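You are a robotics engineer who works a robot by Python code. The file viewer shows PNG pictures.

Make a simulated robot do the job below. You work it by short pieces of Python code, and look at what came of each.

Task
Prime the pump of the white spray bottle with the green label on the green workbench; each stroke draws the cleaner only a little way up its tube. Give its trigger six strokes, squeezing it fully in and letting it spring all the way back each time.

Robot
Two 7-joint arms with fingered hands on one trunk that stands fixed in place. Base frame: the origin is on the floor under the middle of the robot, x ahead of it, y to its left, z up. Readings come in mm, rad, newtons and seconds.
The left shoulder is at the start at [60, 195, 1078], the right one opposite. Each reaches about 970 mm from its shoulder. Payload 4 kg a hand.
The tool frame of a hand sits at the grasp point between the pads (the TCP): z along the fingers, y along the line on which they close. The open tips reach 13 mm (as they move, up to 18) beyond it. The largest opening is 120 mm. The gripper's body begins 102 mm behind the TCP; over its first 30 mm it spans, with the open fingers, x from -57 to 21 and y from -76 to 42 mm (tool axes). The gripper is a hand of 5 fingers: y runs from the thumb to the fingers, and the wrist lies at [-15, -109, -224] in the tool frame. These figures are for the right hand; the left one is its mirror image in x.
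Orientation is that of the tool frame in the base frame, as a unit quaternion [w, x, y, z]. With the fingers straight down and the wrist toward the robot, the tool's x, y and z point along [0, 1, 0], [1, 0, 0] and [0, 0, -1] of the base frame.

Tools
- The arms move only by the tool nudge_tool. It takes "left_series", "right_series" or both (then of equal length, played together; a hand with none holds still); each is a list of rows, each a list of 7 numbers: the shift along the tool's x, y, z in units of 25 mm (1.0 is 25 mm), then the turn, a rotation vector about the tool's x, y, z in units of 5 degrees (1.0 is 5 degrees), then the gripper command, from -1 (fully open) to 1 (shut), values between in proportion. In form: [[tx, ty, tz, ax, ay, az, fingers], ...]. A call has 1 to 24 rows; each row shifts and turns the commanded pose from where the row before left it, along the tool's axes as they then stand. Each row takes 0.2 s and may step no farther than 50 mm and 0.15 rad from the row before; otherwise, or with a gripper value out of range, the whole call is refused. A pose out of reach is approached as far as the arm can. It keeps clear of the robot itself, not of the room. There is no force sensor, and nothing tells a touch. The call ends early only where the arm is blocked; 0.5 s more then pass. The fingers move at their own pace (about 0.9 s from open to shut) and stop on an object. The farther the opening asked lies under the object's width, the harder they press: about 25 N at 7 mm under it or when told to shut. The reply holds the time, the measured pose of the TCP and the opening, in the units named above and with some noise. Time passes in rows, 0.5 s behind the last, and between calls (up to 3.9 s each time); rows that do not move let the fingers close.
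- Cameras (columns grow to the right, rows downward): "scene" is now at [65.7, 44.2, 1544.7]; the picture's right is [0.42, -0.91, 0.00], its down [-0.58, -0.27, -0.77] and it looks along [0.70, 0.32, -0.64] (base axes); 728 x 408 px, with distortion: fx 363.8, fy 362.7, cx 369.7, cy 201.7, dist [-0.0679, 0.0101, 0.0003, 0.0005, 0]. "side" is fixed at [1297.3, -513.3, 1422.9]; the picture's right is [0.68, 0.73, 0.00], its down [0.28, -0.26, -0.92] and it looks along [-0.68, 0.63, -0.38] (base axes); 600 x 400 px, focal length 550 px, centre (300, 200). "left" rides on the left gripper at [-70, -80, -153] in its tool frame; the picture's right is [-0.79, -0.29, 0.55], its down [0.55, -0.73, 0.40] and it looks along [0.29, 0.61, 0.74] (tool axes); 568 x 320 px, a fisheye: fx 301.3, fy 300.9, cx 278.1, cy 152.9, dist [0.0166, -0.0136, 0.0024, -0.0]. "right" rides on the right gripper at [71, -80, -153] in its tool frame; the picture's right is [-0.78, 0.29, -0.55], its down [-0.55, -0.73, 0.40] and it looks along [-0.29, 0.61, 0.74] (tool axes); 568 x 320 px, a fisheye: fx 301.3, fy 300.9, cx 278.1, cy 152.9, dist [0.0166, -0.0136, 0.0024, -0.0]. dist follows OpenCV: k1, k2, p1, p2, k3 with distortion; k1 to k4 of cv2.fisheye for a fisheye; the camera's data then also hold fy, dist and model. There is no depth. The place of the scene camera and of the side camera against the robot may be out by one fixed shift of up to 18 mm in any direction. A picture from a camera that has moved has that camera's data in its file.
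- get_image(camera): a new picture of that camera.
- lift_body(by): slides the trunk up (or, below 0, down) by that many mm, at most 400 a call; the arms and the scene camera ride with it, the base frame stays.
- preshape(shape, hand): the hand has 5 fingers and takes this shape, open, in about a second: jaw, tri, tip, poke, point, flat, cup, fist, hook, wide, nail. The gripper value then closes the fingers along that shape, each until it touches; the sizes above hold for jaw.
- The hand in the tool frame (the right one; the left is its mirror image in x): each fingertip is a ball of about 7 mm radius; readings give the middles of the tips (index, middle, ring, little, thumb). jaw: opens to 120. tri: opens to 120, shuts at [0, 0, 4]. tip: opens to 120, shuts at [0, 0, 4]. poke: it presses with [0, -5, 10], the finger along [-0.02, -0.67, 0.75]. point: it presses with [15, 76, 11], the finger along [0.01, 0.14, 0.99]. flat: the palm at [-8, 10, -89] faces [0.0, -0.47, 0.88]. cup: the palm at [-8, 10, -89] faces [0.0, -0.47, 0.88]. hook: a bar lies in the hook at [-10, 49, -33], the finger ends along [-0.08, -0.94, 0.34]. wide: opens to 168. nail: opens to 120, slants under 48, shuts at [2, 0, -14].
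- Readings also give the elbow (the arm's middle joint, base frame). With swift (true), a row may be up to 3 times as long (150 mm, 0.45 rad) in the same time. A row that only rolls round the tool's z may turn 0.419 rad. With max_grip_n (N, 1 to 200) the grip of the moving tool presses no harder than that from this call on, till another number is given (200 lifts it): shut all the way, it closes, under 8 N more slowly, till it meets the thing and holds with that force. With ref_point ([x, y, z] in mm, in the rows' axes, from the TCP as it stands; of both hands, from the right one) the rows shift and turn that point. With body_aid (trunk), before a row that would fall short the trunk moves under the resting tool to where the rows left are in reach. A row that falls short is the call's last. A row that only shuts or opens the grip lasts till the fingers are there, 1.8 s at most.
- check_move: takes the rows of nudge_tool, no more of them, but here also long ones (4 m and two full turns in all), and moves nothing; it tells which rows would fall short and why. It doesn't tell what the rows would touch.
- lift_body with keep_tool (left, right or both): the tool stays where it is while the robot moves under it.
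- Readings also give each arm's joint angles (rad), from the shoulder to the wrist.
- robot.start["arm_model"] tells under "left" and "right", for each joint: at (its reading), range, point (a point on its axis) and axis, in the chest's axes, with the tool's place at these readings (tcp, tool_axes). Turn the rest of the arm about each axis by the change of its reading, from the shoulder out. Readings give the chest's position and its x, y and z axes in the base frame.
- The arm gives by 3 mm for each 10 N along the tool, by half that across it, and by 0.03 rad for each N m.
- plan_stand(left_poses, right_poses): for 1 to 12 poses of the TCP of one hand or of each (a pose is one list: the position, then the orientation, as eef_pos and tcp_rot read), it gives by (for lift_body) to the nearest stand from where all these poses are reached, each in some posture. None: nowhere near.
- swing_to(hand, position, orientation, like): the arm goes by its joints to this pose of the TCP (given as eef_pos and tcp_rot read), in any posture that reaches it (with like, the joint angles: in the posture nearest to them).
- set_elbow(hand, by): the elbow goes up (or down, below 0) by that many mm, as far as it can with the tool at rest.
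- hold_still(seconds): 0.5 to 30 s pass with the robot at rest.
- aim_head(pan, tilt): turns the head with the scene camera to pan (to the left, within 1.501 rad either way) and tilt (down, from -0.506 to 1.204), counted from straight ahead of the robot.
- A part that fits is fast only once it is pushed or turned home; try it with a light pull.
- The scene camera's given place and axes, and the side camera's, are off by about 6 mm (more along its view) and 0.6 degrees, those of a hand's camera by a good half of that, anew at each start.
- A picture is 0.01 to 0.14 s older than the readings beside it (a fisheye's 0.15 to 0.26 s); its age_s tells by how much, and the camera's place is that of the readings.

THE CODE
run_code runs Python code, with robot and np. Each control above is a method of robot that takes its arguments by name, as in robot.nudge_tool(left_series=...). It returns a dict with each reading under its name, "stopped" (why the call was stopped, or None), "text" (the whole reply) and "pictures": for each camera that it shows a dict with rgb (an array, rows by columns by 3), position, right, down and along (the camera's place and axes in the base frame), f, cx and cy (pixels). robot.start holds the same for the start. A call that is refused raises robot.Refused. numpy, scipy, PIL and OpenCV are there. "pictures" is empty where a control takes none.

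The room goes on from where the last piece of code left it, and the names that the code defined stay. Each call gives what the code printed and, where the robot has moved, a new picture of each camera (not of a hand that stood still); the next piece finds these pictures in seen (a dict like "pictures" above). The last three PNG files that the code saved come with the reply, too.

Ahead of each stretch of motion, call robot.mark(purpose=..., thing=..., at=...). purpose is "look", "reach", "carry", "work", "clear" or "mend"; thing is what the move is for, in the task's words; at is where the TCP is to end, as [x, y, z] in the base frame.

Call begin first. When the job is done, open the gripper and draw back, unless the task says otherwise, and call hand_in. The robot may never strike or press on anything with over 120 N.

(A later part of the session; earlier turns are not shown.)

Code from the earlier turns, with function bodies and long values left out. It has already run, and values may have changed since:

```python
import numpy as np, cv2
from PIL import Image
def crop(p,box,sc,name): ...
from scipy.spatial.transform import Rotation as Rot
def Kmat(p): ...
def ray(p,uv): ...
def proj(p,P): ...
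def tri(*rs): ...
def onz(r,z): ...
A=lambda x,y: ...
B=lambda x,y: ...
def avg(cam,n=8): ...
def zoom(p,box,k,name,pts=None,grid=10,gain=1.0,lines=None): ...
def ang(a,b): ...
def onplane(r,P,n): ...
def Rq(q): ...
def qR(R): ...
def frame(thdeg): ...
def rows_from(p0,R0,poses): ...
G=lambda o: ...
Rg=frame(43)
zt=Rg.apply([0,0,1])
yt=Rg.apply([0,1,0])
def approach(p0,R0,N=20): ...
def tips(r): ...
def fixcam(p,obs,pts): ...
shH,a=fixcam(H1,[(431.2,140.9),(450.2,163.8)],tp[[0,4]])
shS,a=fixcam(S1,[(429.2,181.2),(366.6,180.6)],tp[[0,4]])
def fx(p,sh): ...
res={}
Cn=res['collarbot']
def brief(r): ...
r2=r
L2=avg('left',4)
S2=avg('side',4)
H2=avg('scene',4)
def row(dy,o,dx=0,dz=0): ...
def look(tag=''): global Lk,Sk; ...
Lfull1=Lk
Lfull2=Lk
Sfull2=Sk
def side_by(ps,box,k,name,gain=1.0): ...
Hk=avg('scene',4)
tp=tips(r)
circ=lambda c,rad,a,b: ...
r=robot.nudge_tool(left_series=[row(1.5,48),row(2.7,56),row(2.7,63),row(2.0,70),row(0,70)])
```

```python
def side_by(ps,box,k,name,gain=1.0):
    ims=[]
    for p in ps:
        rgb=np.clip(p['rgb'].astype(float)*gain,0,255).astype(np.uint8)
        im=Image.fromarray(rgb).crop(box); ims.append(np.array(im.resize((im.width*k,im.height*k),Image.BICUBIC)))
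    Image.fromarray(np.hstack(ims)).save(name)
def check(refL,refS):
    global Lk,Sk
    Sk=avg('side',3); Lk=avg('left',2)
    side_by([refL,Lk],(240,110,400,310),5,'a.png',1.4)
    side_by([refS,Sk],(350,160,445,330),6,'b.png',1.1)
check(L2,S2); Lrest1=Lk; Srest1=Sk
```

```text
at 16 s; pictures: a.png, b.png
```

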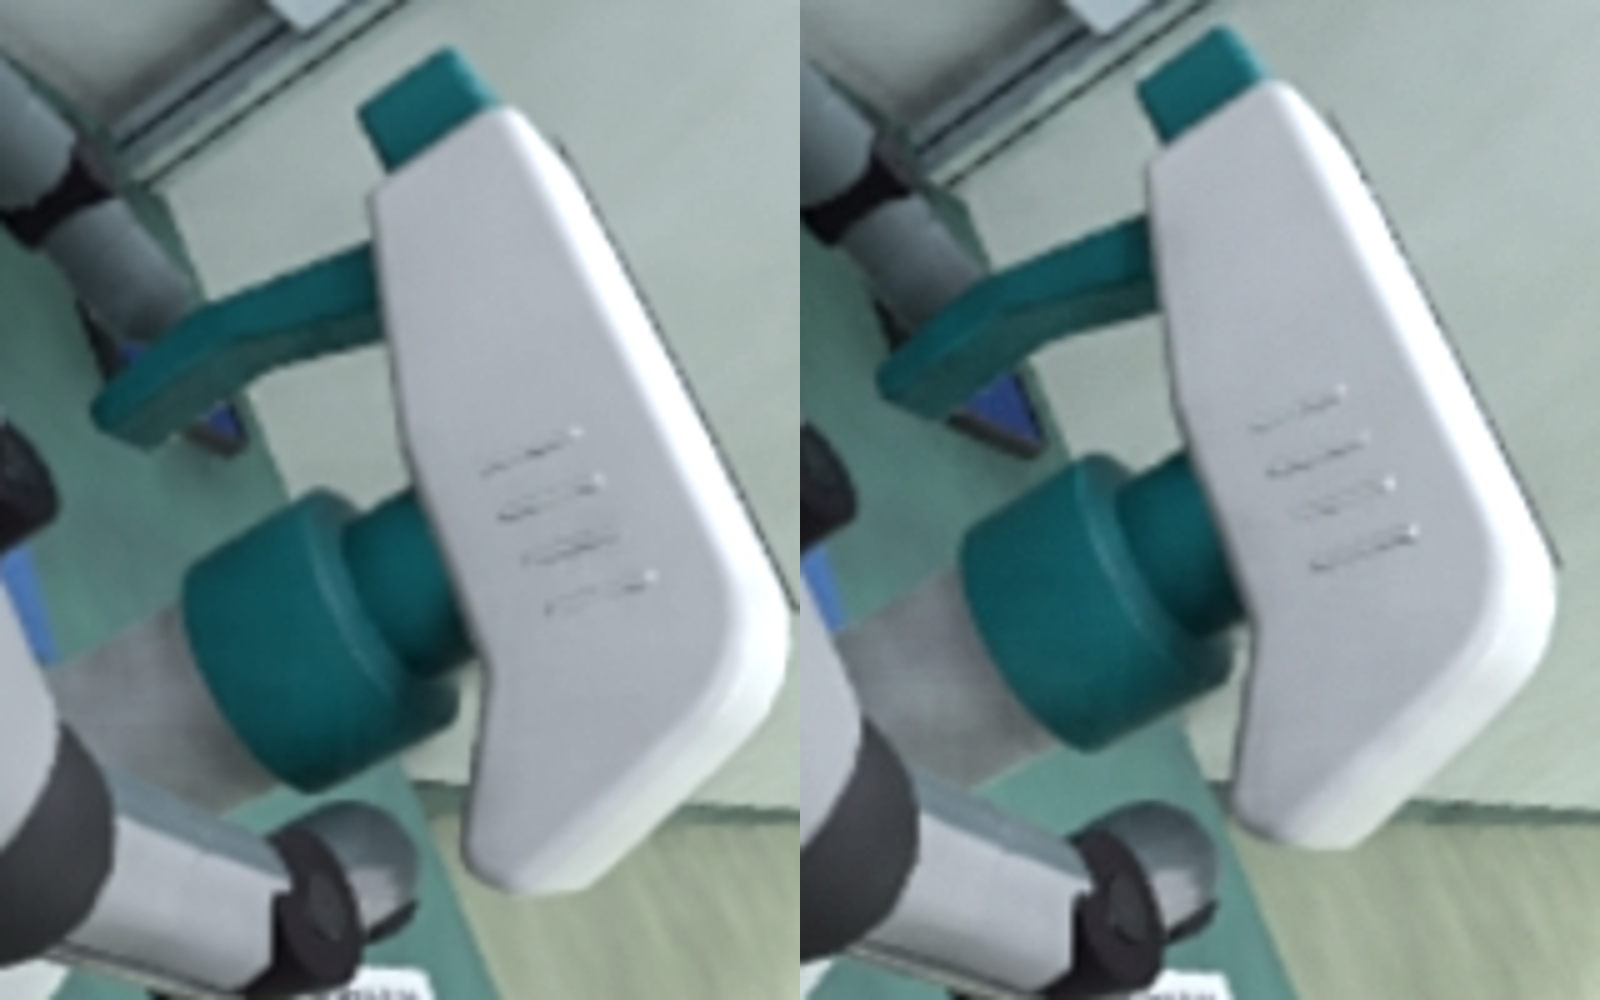

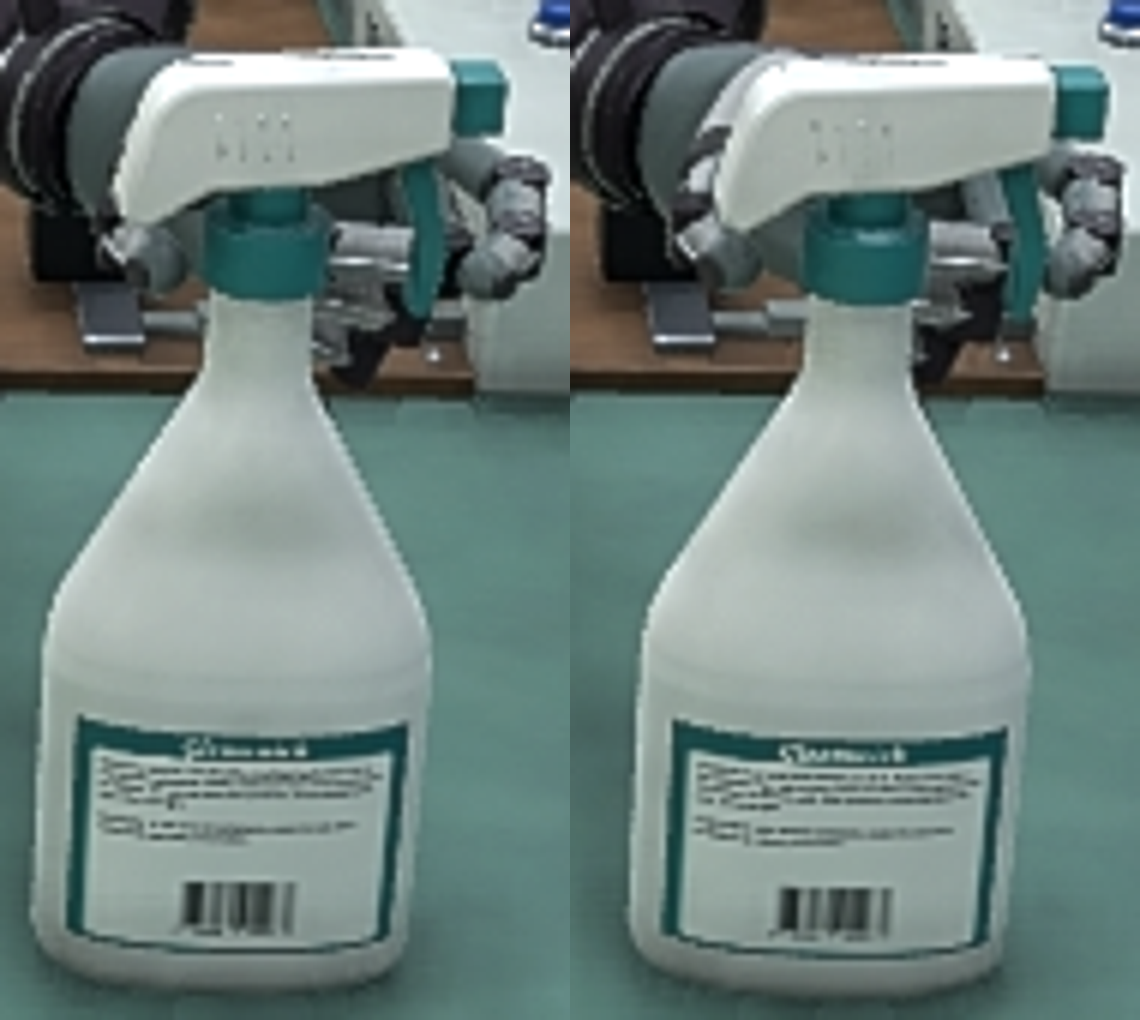

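```python
from scipy.optimize import least_squares
from scipy import ndimage as ndi
def blob(p,mask,seed):
    lab,nn=ndi.label(mask); best=None
    for i in range(1,nn+1):
        ys,xs=np.nonzero(lab==i)
        if len(xs)<15: continue
        c=np.array([xs.mean(),ys.mean()]); dd=np.linalg.norm(c-seed)
        if best is None or dd<best[0]: best=(dd,c,len(xs))
    return best[1],best[2]
def shift(p0,p1,box,guess=(0,0),rng=14,chan=None):
    k=6; f=lambda p:cv2.resize(p['rgb'].astype(np.float32),None,fx=k,fy=k,interpolation=cv2.INTER_CUBIC)
    a=f(p0)[box[1]*k:box[3]*k,box[0]*k:box[2]*k]; x0=box[0]+guess[0]-rng; y0=box[1]+guess[1]-rng
    b=f(p1)[y0*k:(box[3]+guess[1]+rng)*k,x0*k:(box[2]+guess[0]+rng)*k]
    m=cv2.matchTemplate(b,a,cv2.TM_CCOEFF_NORMED); _,mx,_,loc=cv2.minMaxLoc(m)
    return np.array([x0+loc[0]/k-box[0],y0+loc[1]/k-box[1]]),mx
nz=res['nozzle']; cb=res['collarbot']; ct=res['collartop']; tl=res['tail']
feats=[('left',(306,114,345,148),nz,18),('left',(298,203,335,250),ct,18),('scene',(452,121,468,136),nz+[0,0,4],8),('scene',(467,138,483,156),tl+[0,0,15]+6*yt,8),('side',(418,167,436,183),nz,10),('side',(384,186,404,212),ct,10)]
ref={'left':L2,'scene':fx(H2,shH),'side':fx(S2,shS)}
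def locate(verbose=False):
    global Lk,Sk,Hk
    Hk=avg('scene',4); Sk=avg('side',3); Lk=avg('left',3)
    now={'left':Lk,'scene':fx(Hk,shH),'side':fx(Sk,shS)}
    obs=[]
    for cam,box,X,rng in feats:
        sh,mx=shift(ref[cam],now[cam],box,rng=rng); obs.append(proj(ref[cam],X)[0]+sh)
        if verbose: print(cam,sh,round(mx,2))
    def mv(X,v): return cb+Rot.from_rotvec([0,0,np.radians(v[2])]).apply(X-cb)+v[0]*yt+v[1]*zt
    def f(v): return np.concatenate([(proj(now[c],mv(X,v))[0]-o)*(0.4 if c=='left' else 1) for (c,b,X,_),o in zip(feats,obs)])
    o=least_squares(f,[0,0,0.]); print('bottle dy,dz,yaw',o.x,'res',np.abs(o.fun).max().round(2)); return o.x
v=locate(True)
print('TCP now rel. first pinch pose',Rg.inv().apply(np.array(r['left_eef_pos'])-r2['left_eef_pos']))
side_by([H2,Hk],(425,115,495,240),8,'a.png',1.3)
```

```text
left [-4.7 -4.8] 0.86
left [-5.5 -7.5] 0.99
scene [-1.2 -1.8] 0.99
scene [-1.7 -2.2] 0.99
side [5.2 0.8] 0.98
side [4.8 0.7] 0.97
bottle dy,dz,yaw [ 7.5  0.7 -1.1] res 0.39
TCP now rel. first pinch pose [-0.9 -0.3 -1. ]
at 16 s; pictures: a.png
```

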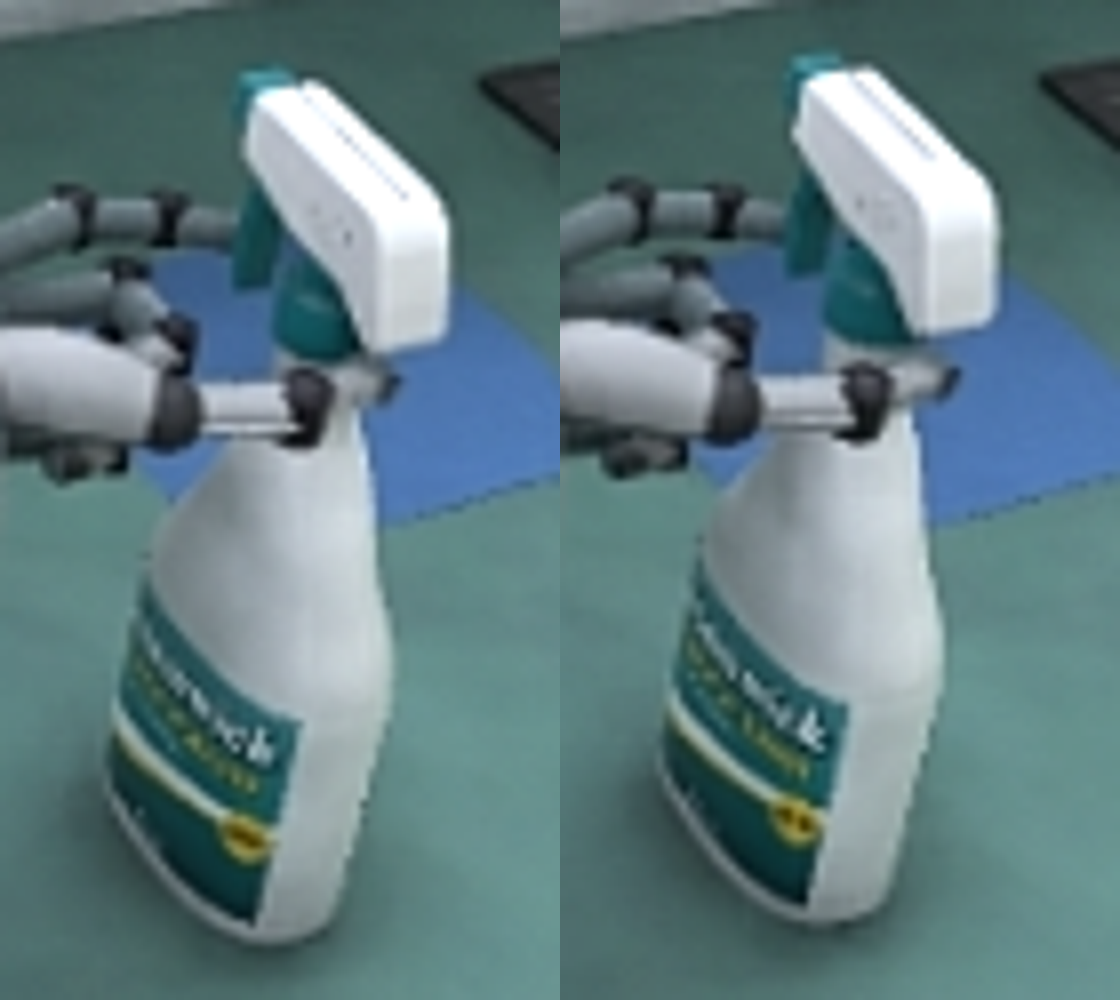

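```python
P1=np.array(r2['left_eef_pos'])
def mk(k,dy): robot.mark(purpose="work",thing=f"trigger of the white spray bottle, stroke {k} of 6",at=[float(x) for x in P1+dy*yt])
mk(2,-0.5)
r=robot.nudge_tool(left_series=[row(4,70,0.4,1.2),row(3.3,66,0.4,0.8),row(-0.3,29),row(-2,29),row(-3,29),row(-2.7,29),row(0,29)],max_grip_n=17); brief(r)
```

```text
t 18.3 pos [827.3, 153.2, 1070.4] rot [0.648, 0.282, 0.649, -0.283] open 42.7 idx [-0.4, 26.4, 3.8] th [0.6, -30.7, 3.9] None
at 18 s; pictures: scene, left, side
```

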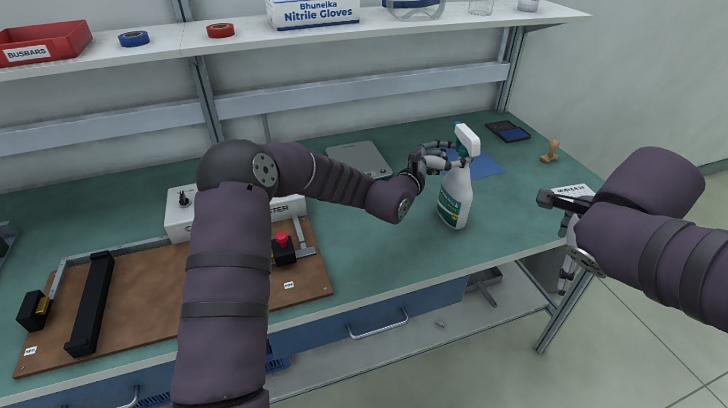

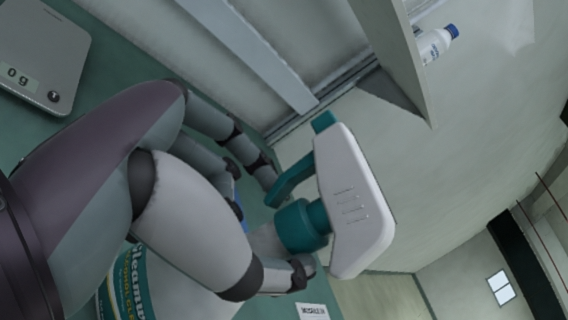

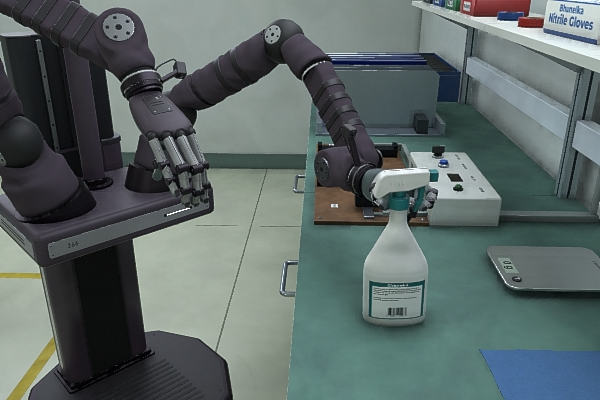

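```python
check(Lfull2,Sfull2); print(Rg.inv().apply(np.array(r['left_eef_pos'])-P1))
side_by([Sfull2,Sk],(375,175,435,220),13,'c.png',1.3)
```

```text
[0.5 0.4 0.3]
at 18 s; pictures: a.png, b.png, c.png
```

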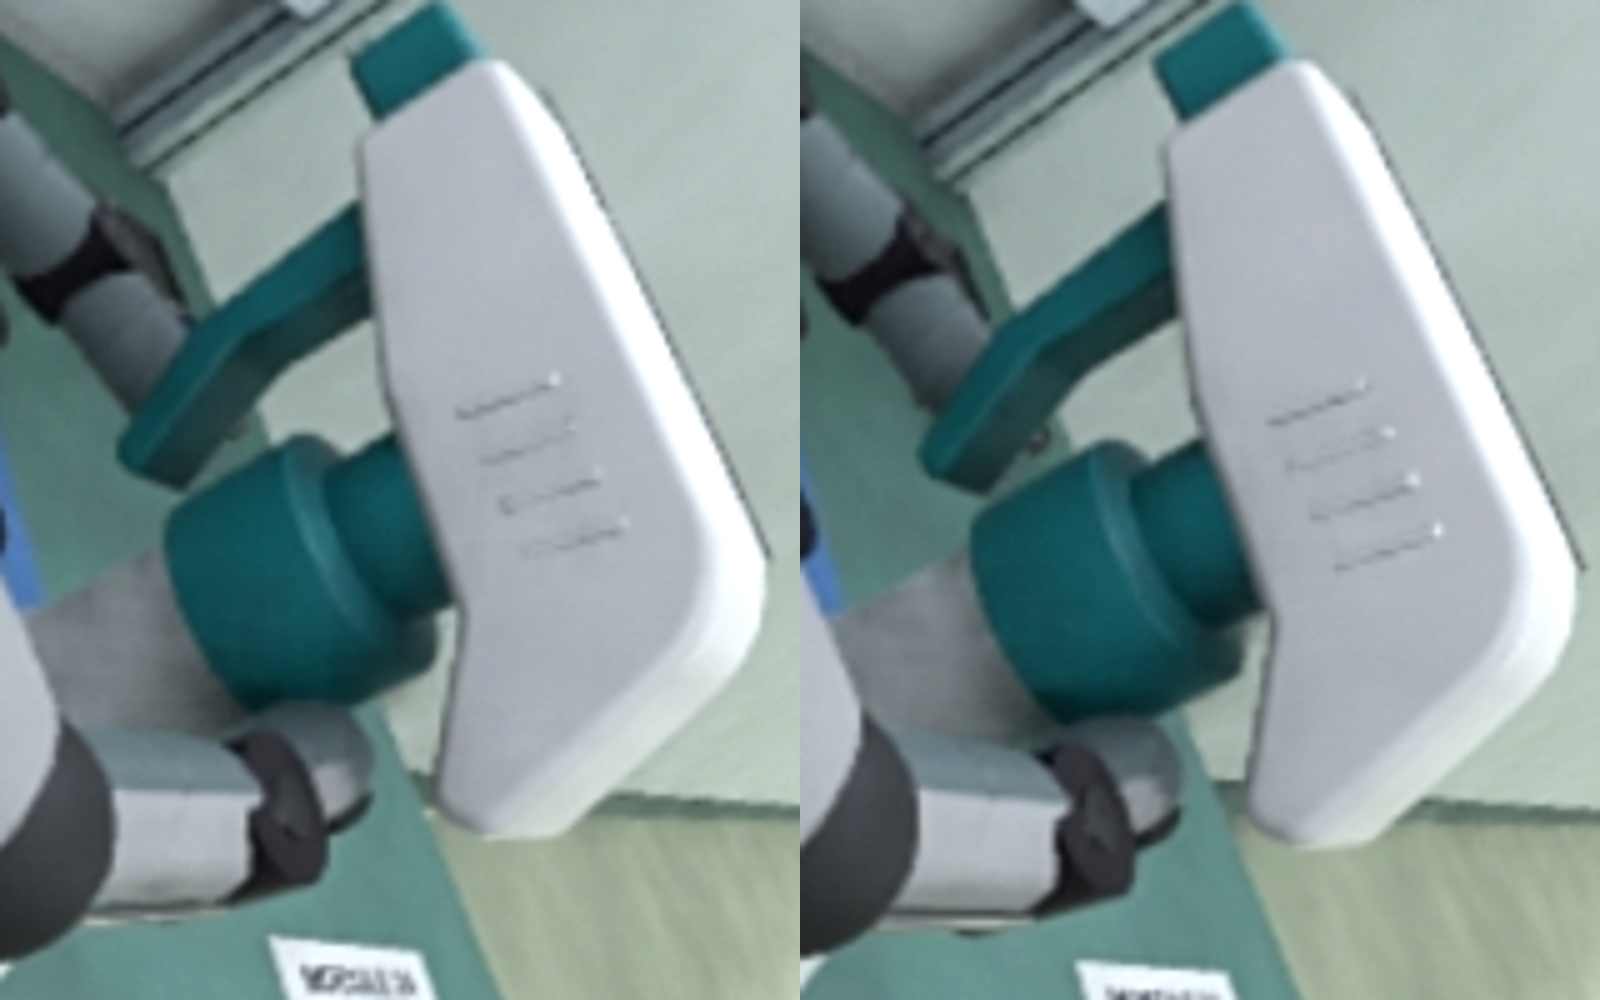

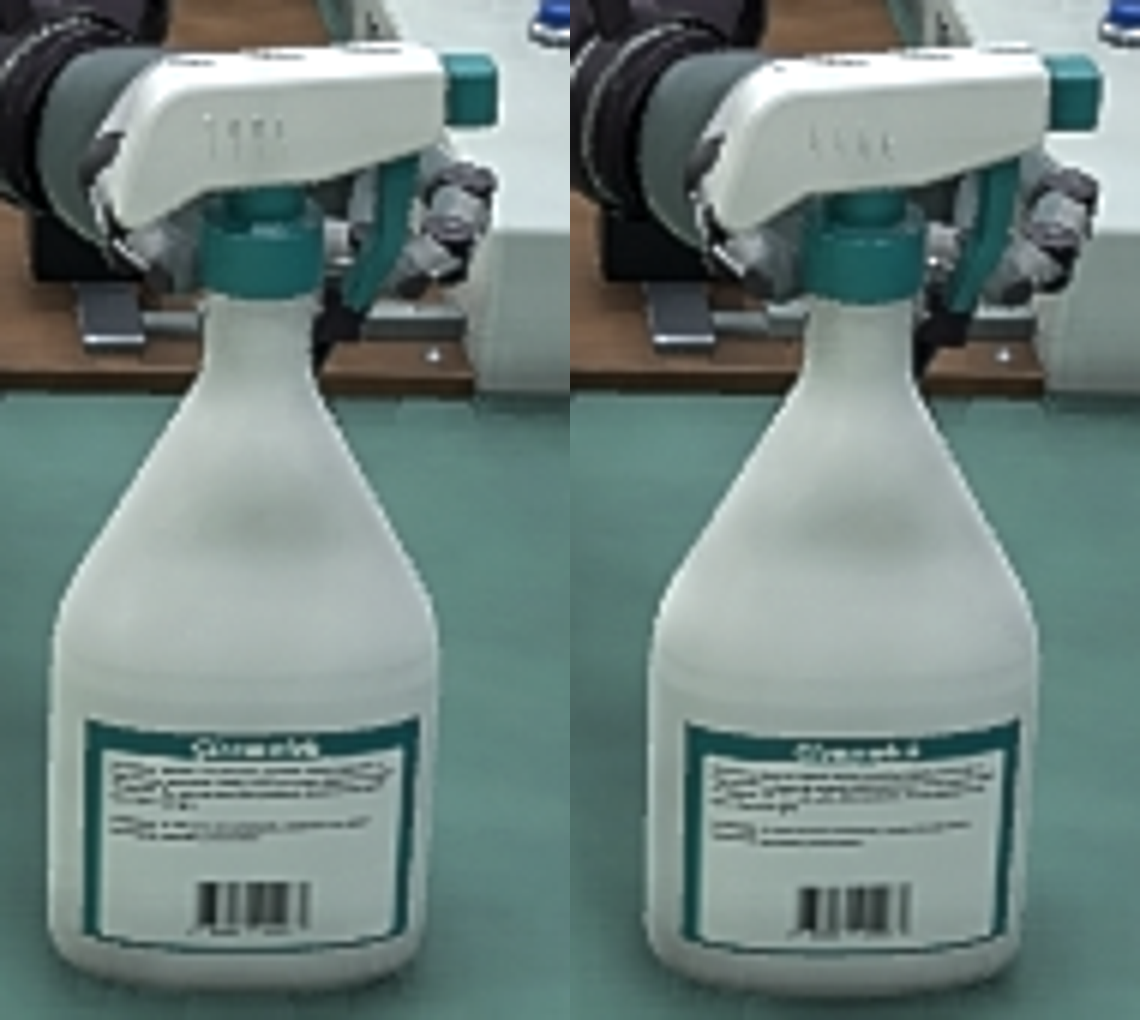

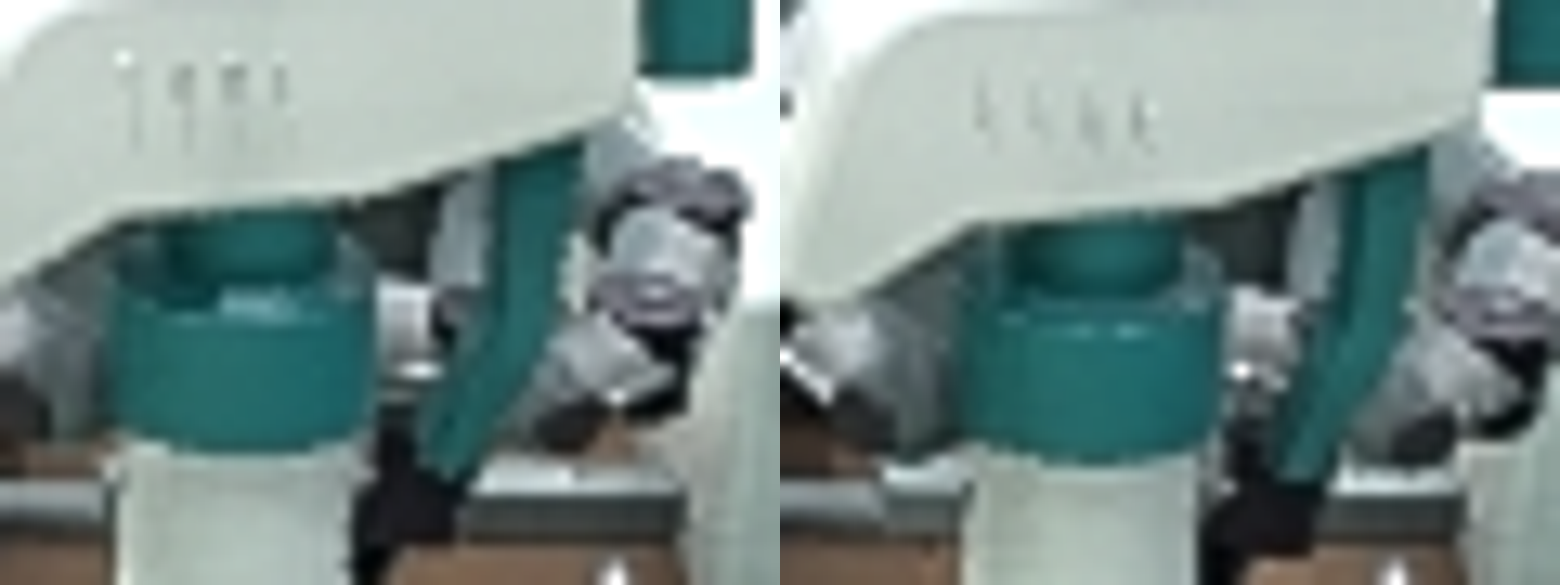

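```python
r=robot.nudge_tool(left_series=[row(0.6,73),row(3.2,73),row(3.8,73),row(2.4,73)]); brief(r)
```

```text
t 21.2 pos [833.6, 159.6, 1070.4] rot [0.648, 0.282, 0.648, -0.283] open 72.7 idx [-0.4, 42.5, 4.6] th [-0.1, -44.9, 3.4] None
at 21 s; pictures: scene, left, side
```

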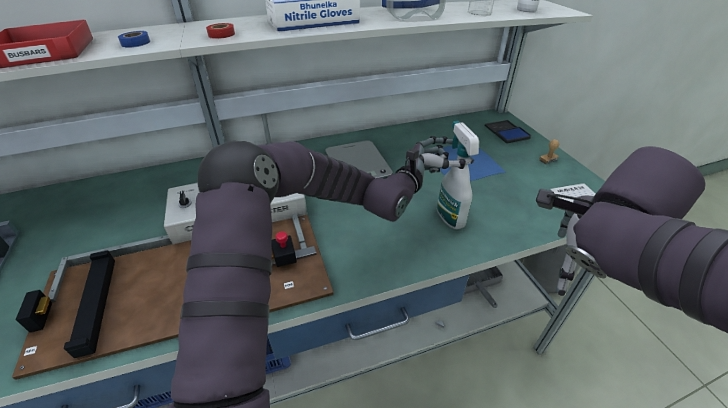

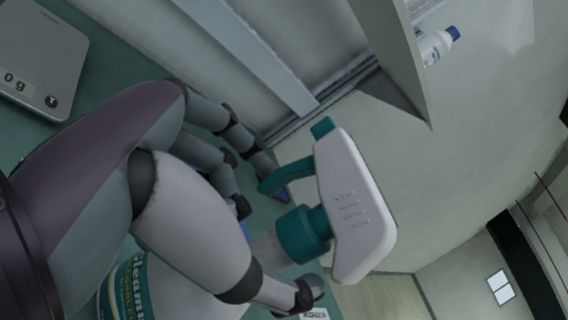

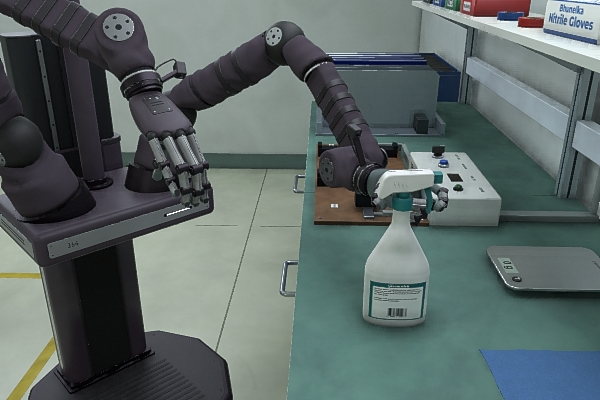

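```python
feats=[(c,b,X,rg+(6 if c=='side' else 0)) for c,b,X,rg in feats]
v=locate(True); print('TCP',Rg.inv().apply(np.array(r['left_eef_pos'])-P1))
side_by([L2,Lk],(240,110,400,310),5,'a.png',1.4); side_by([S2,Sk],(350,160,455,330),6,'b.png',1.1)
```

```text
left [-1.3 -3.7] 0.94
left [-1.2 -4. ] 1.0
scene [-2.  -2.8] 1.0
scene [-2.2 -3. ] 0.99
side [8.5 1. ] 0.98
side [8.2 1. ] 0.98
bottle dy,dz,yaw [12.2  1.9 -0.5] res 0.66
TCP [ 0.5  9.3 -0. ]
at 21 s; pictures: a.png, b.png
```

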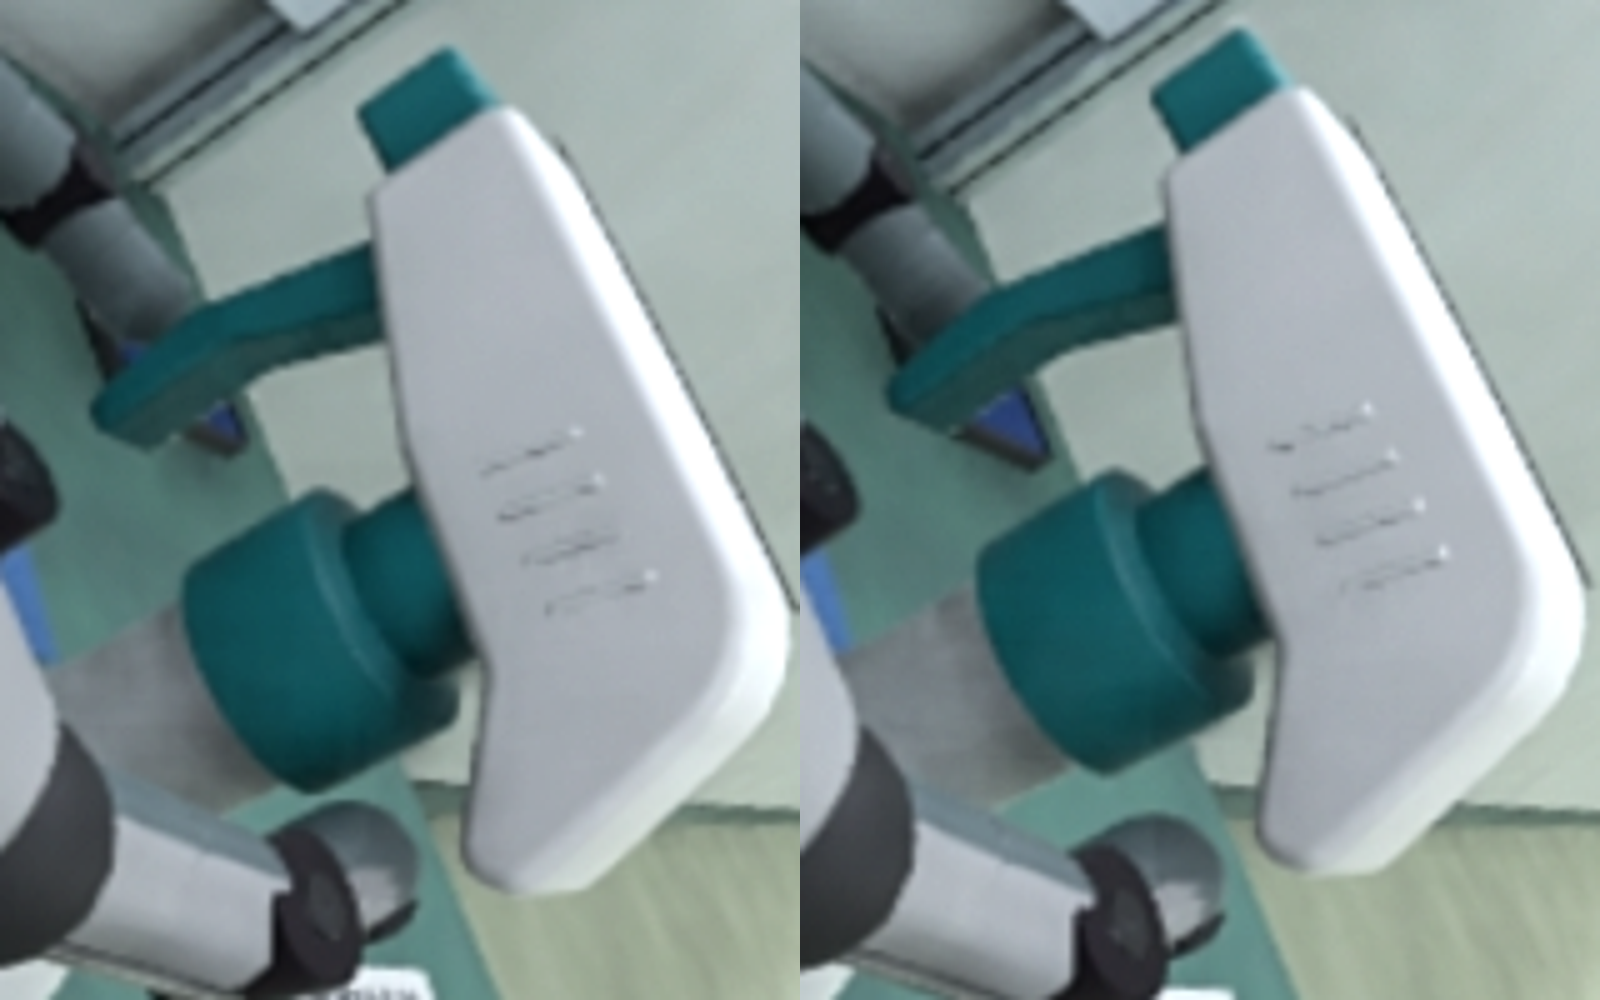

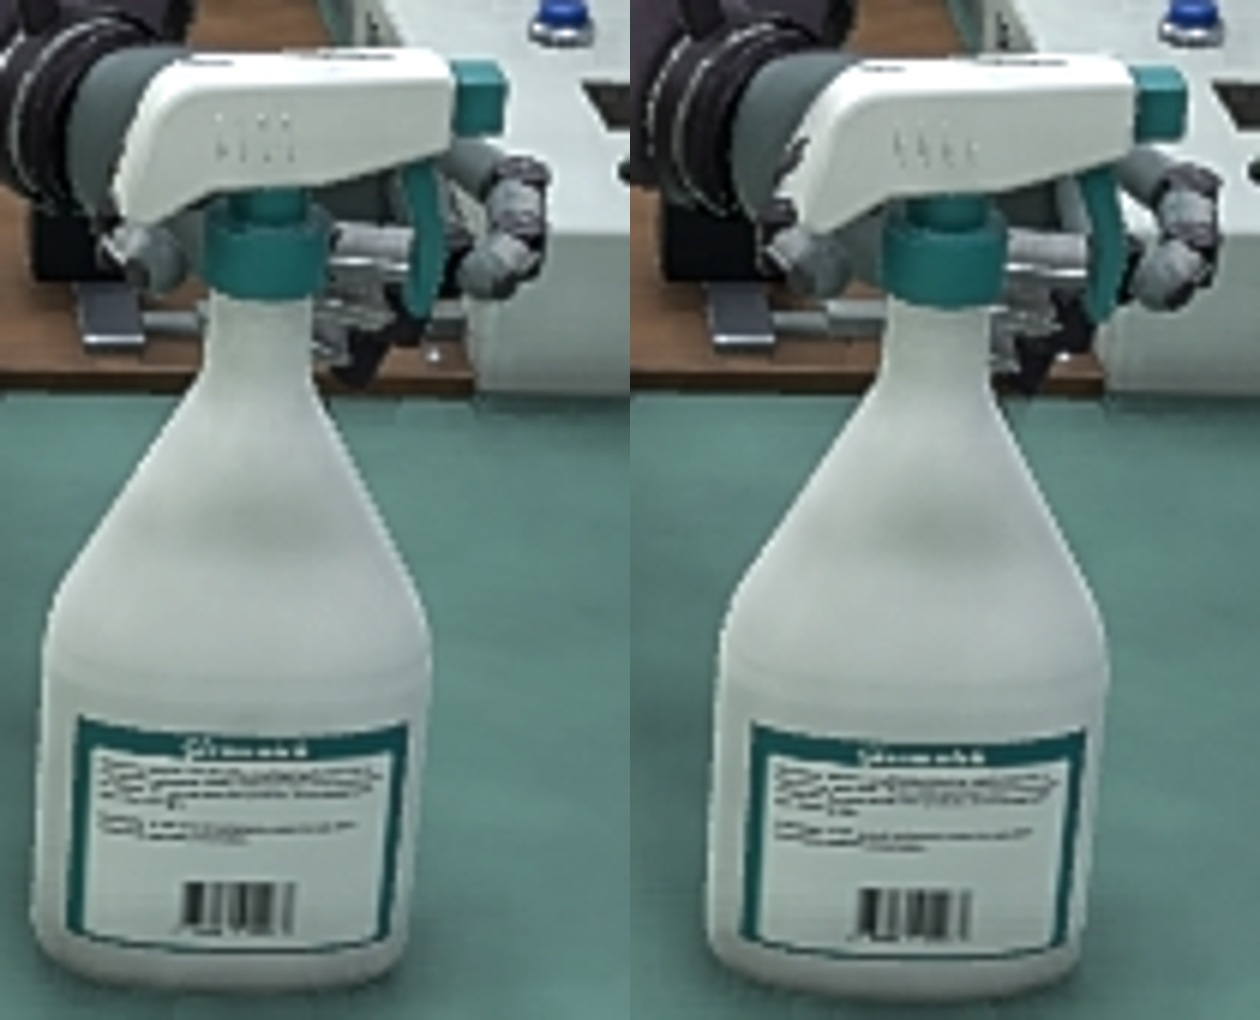

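```python
def rw(dy,o,dx=0,dz=0,az=0): return [dx/25,dy/25,dz/25,0.,0.,az/5,float(G(o))]
def squeeze(k,cy=0.0,cz=0.0,back=9.5):
    global r
    y0=Rg.inv().apply(np.array(r['left_eef_pos'])-P1)[1]
    mk(k,y0+cy-back)
    r=robot.nudge_tool(left_series=[rw(cy,66,0,cz) if abs(cy)+abs(cz)>0.3 else rw(0.3,66),rw(-0.03*back,29),rw(-0.27*back,29,az=-0.4),rw(-0.37*back,29,az=-0.4),rw(-0.33*back,29,az=-0.4),rw(0,29)],max_grip_n=19); brief(r)
def release(fw=10.5):
    global r
    r=robot.nudge_tool(left_series=[rw(0.06*fw,73),rw(0.32*fw,73,az=0.4),rw(0.38*fw,73,az=0.4),rw(0.24*fw,73,az=0.4)]); brief(r)
def trig_state(name):
    global Lk,Sk
    Sk=avg('side',3); Lk=avg('left',2)
    return Lk,Sk
squeeze(3,2.3,1.6)
F3=trig_state('f3')
side_by([Lfull2,F3[0]],(240,110,400,310),5,'a.png',1.4); side_by([Sfull2,F3[1]],(350,160,455,330),6,'b.png',1.1)
```

```text
t 23.2 pos [829.8, 153.1, 1068.9] rot [0.648, 0.274, 0.65, -0.287] open 42.5 idx [-1.7, 26.9, 3.6] th [0.4, -29.2, 4.3] None
at 23 s; pictures: scene, left, side, a.png, b.png
```

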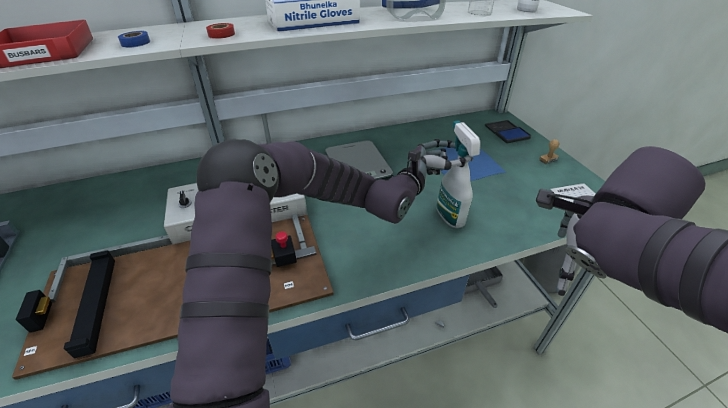

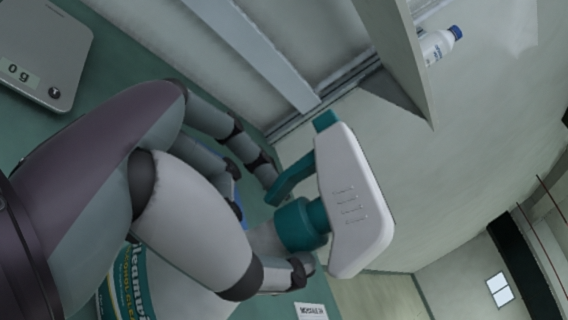

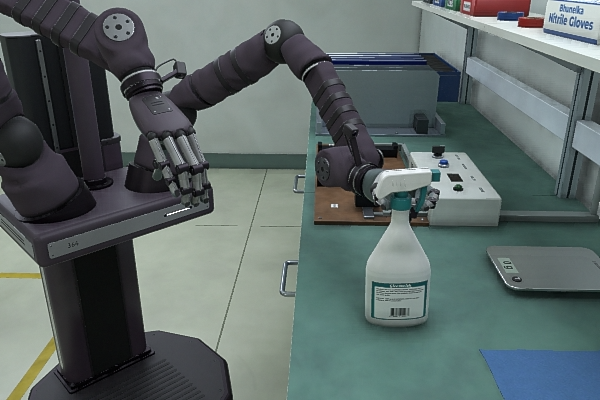

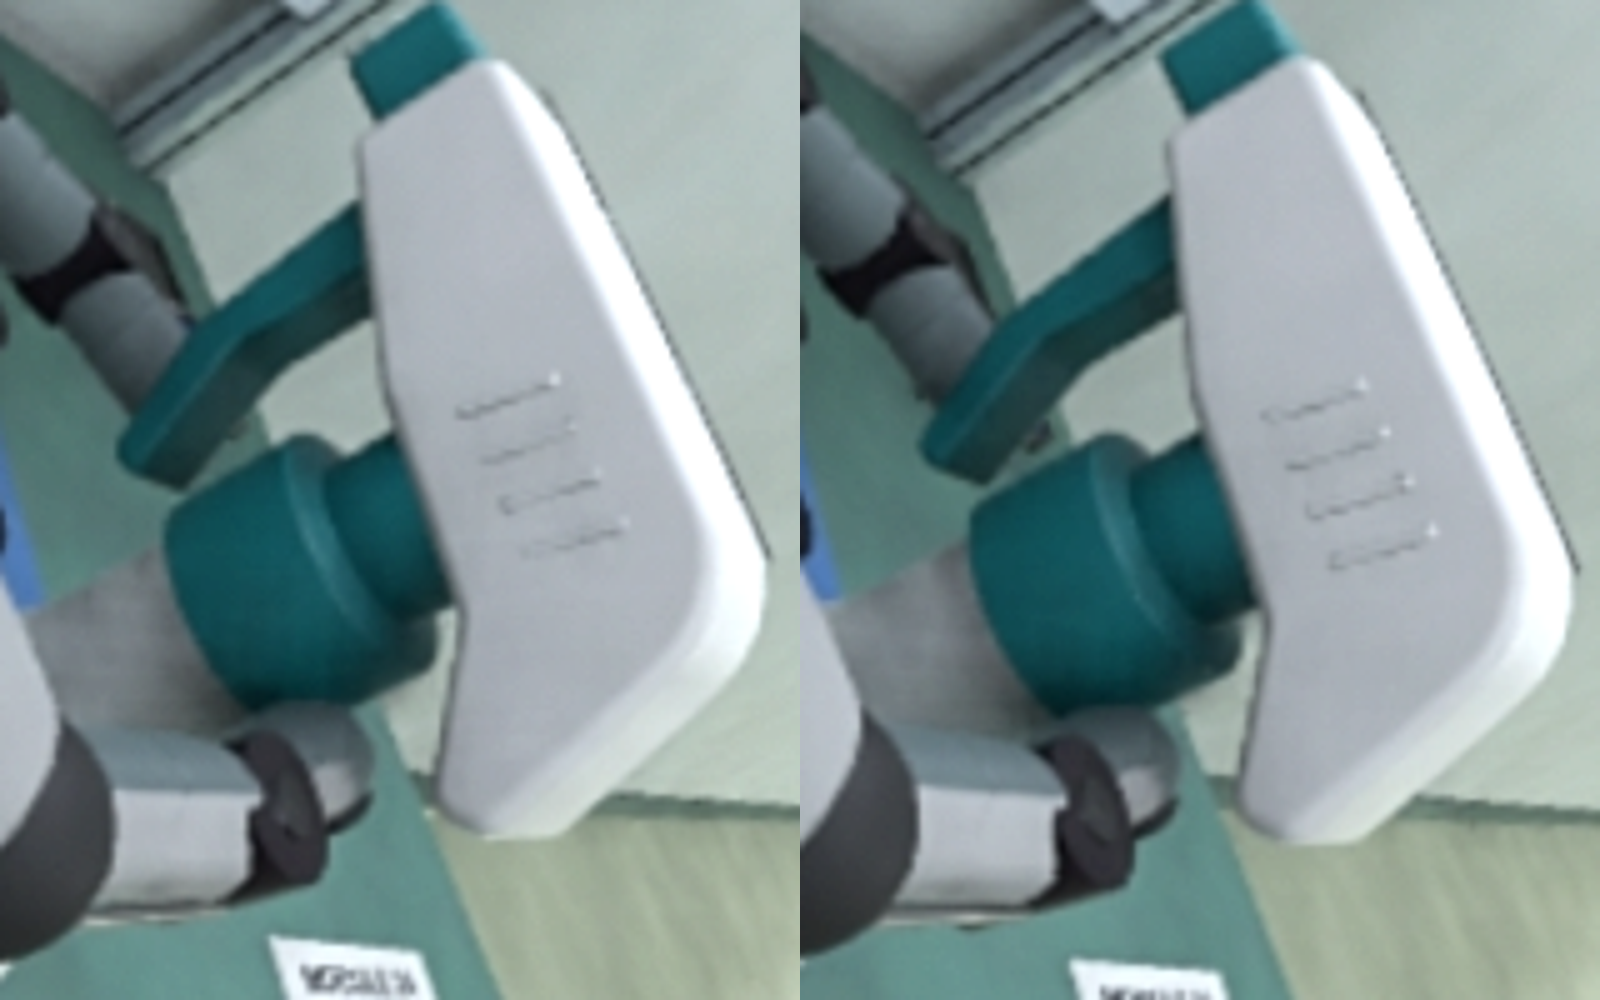

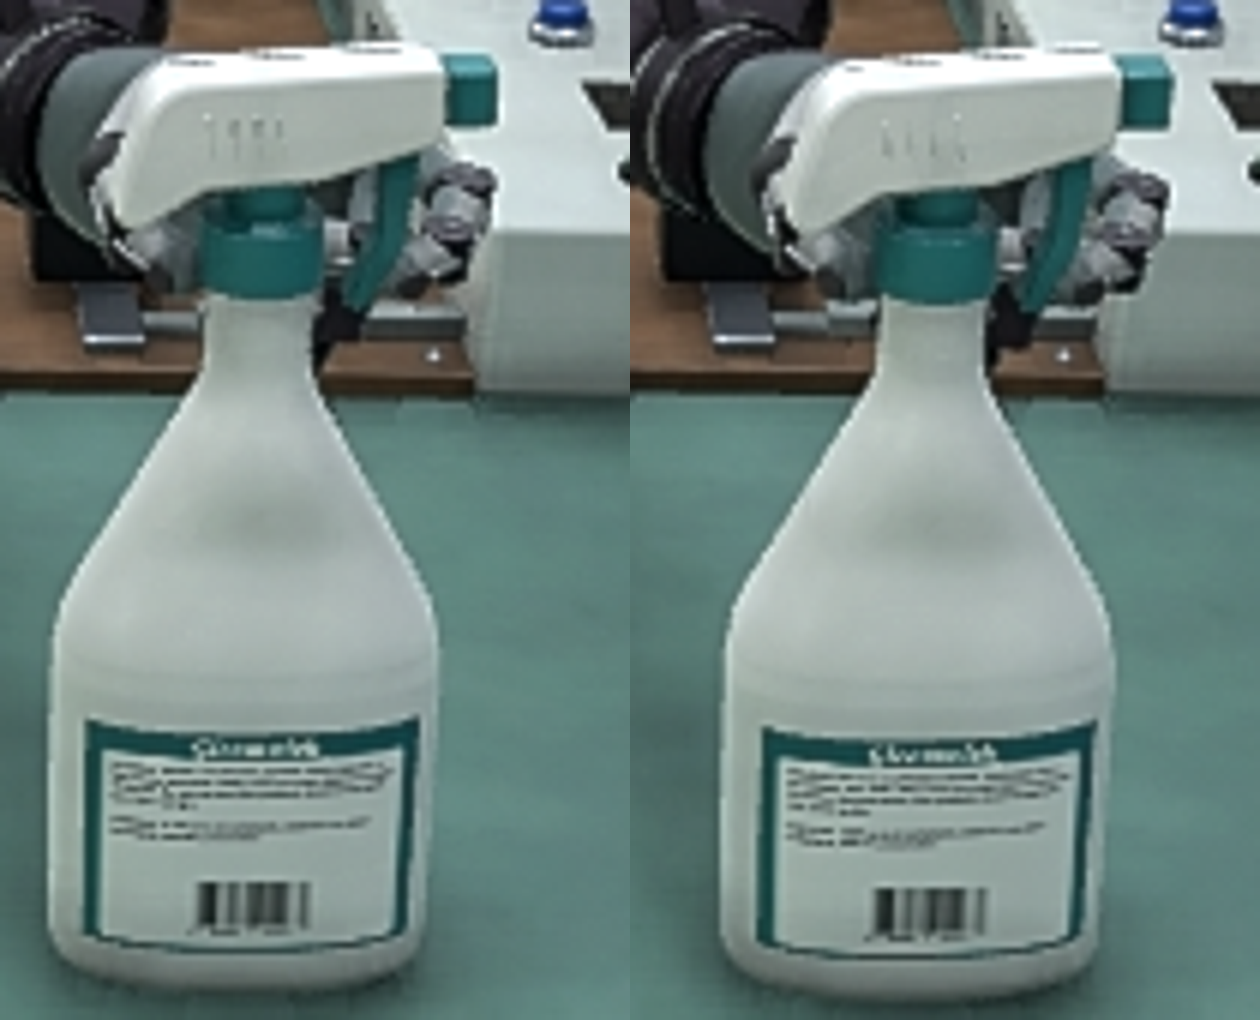

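```python
release(12.5)
```

```text
t 26.3 pos [838.7, 161.0, 1069.5] rot [0.649, 0.282, 0.648, -0.283] open 73.4 idx [0.6, 42.8, 4.6] th [0.5, -44.6, 2.7] None
at 26 s; pictures: scene, left, side
```

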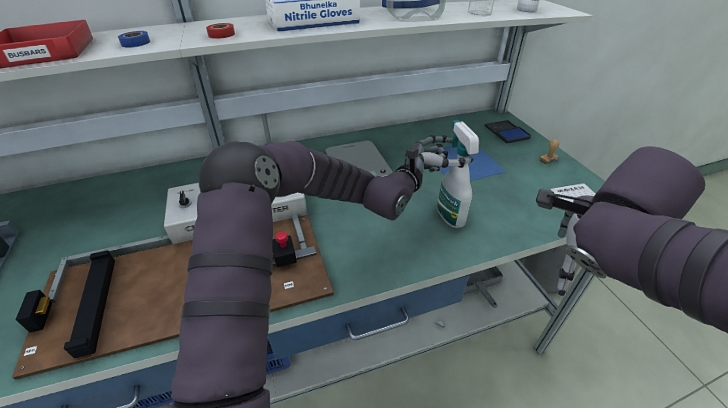

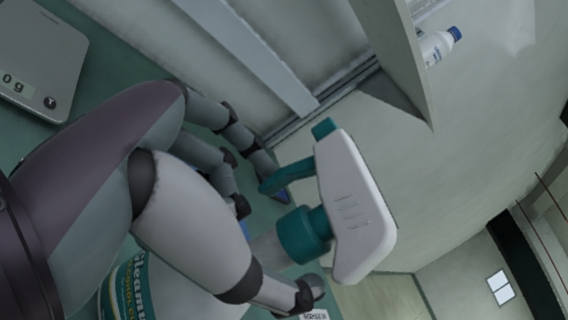

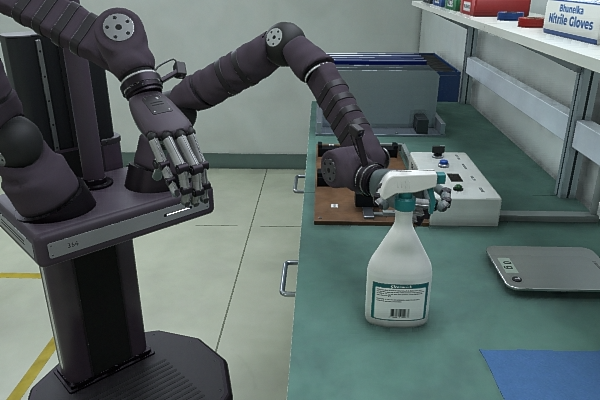

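```python
v=locate(True); print('TCP',Rg.inv().apply(np.array(r['left_eef_pos'])-P1))
side_by([L2,Lk],(240,110,400,310),5,'a.png',1.4); side_by([S2,Sk],(350,160,455,330),6,'b.png',1.1)
```

```text
left [-0.5 -2.7] 0.94
left [-0.5 -3.3] 1.0
scene [-2.  -3.7] 1.0
scene [-2.3 -3.8] 0.99
side [11.3  1.5] 0.95
side [10.7  1.7] 0.98
bottle dy,dz,yaw [16.5  3.8 -0.3] res 0.49
TCP [ 1.4 14.   2.4]
at 26 s; pictures: a.png, b.png
```

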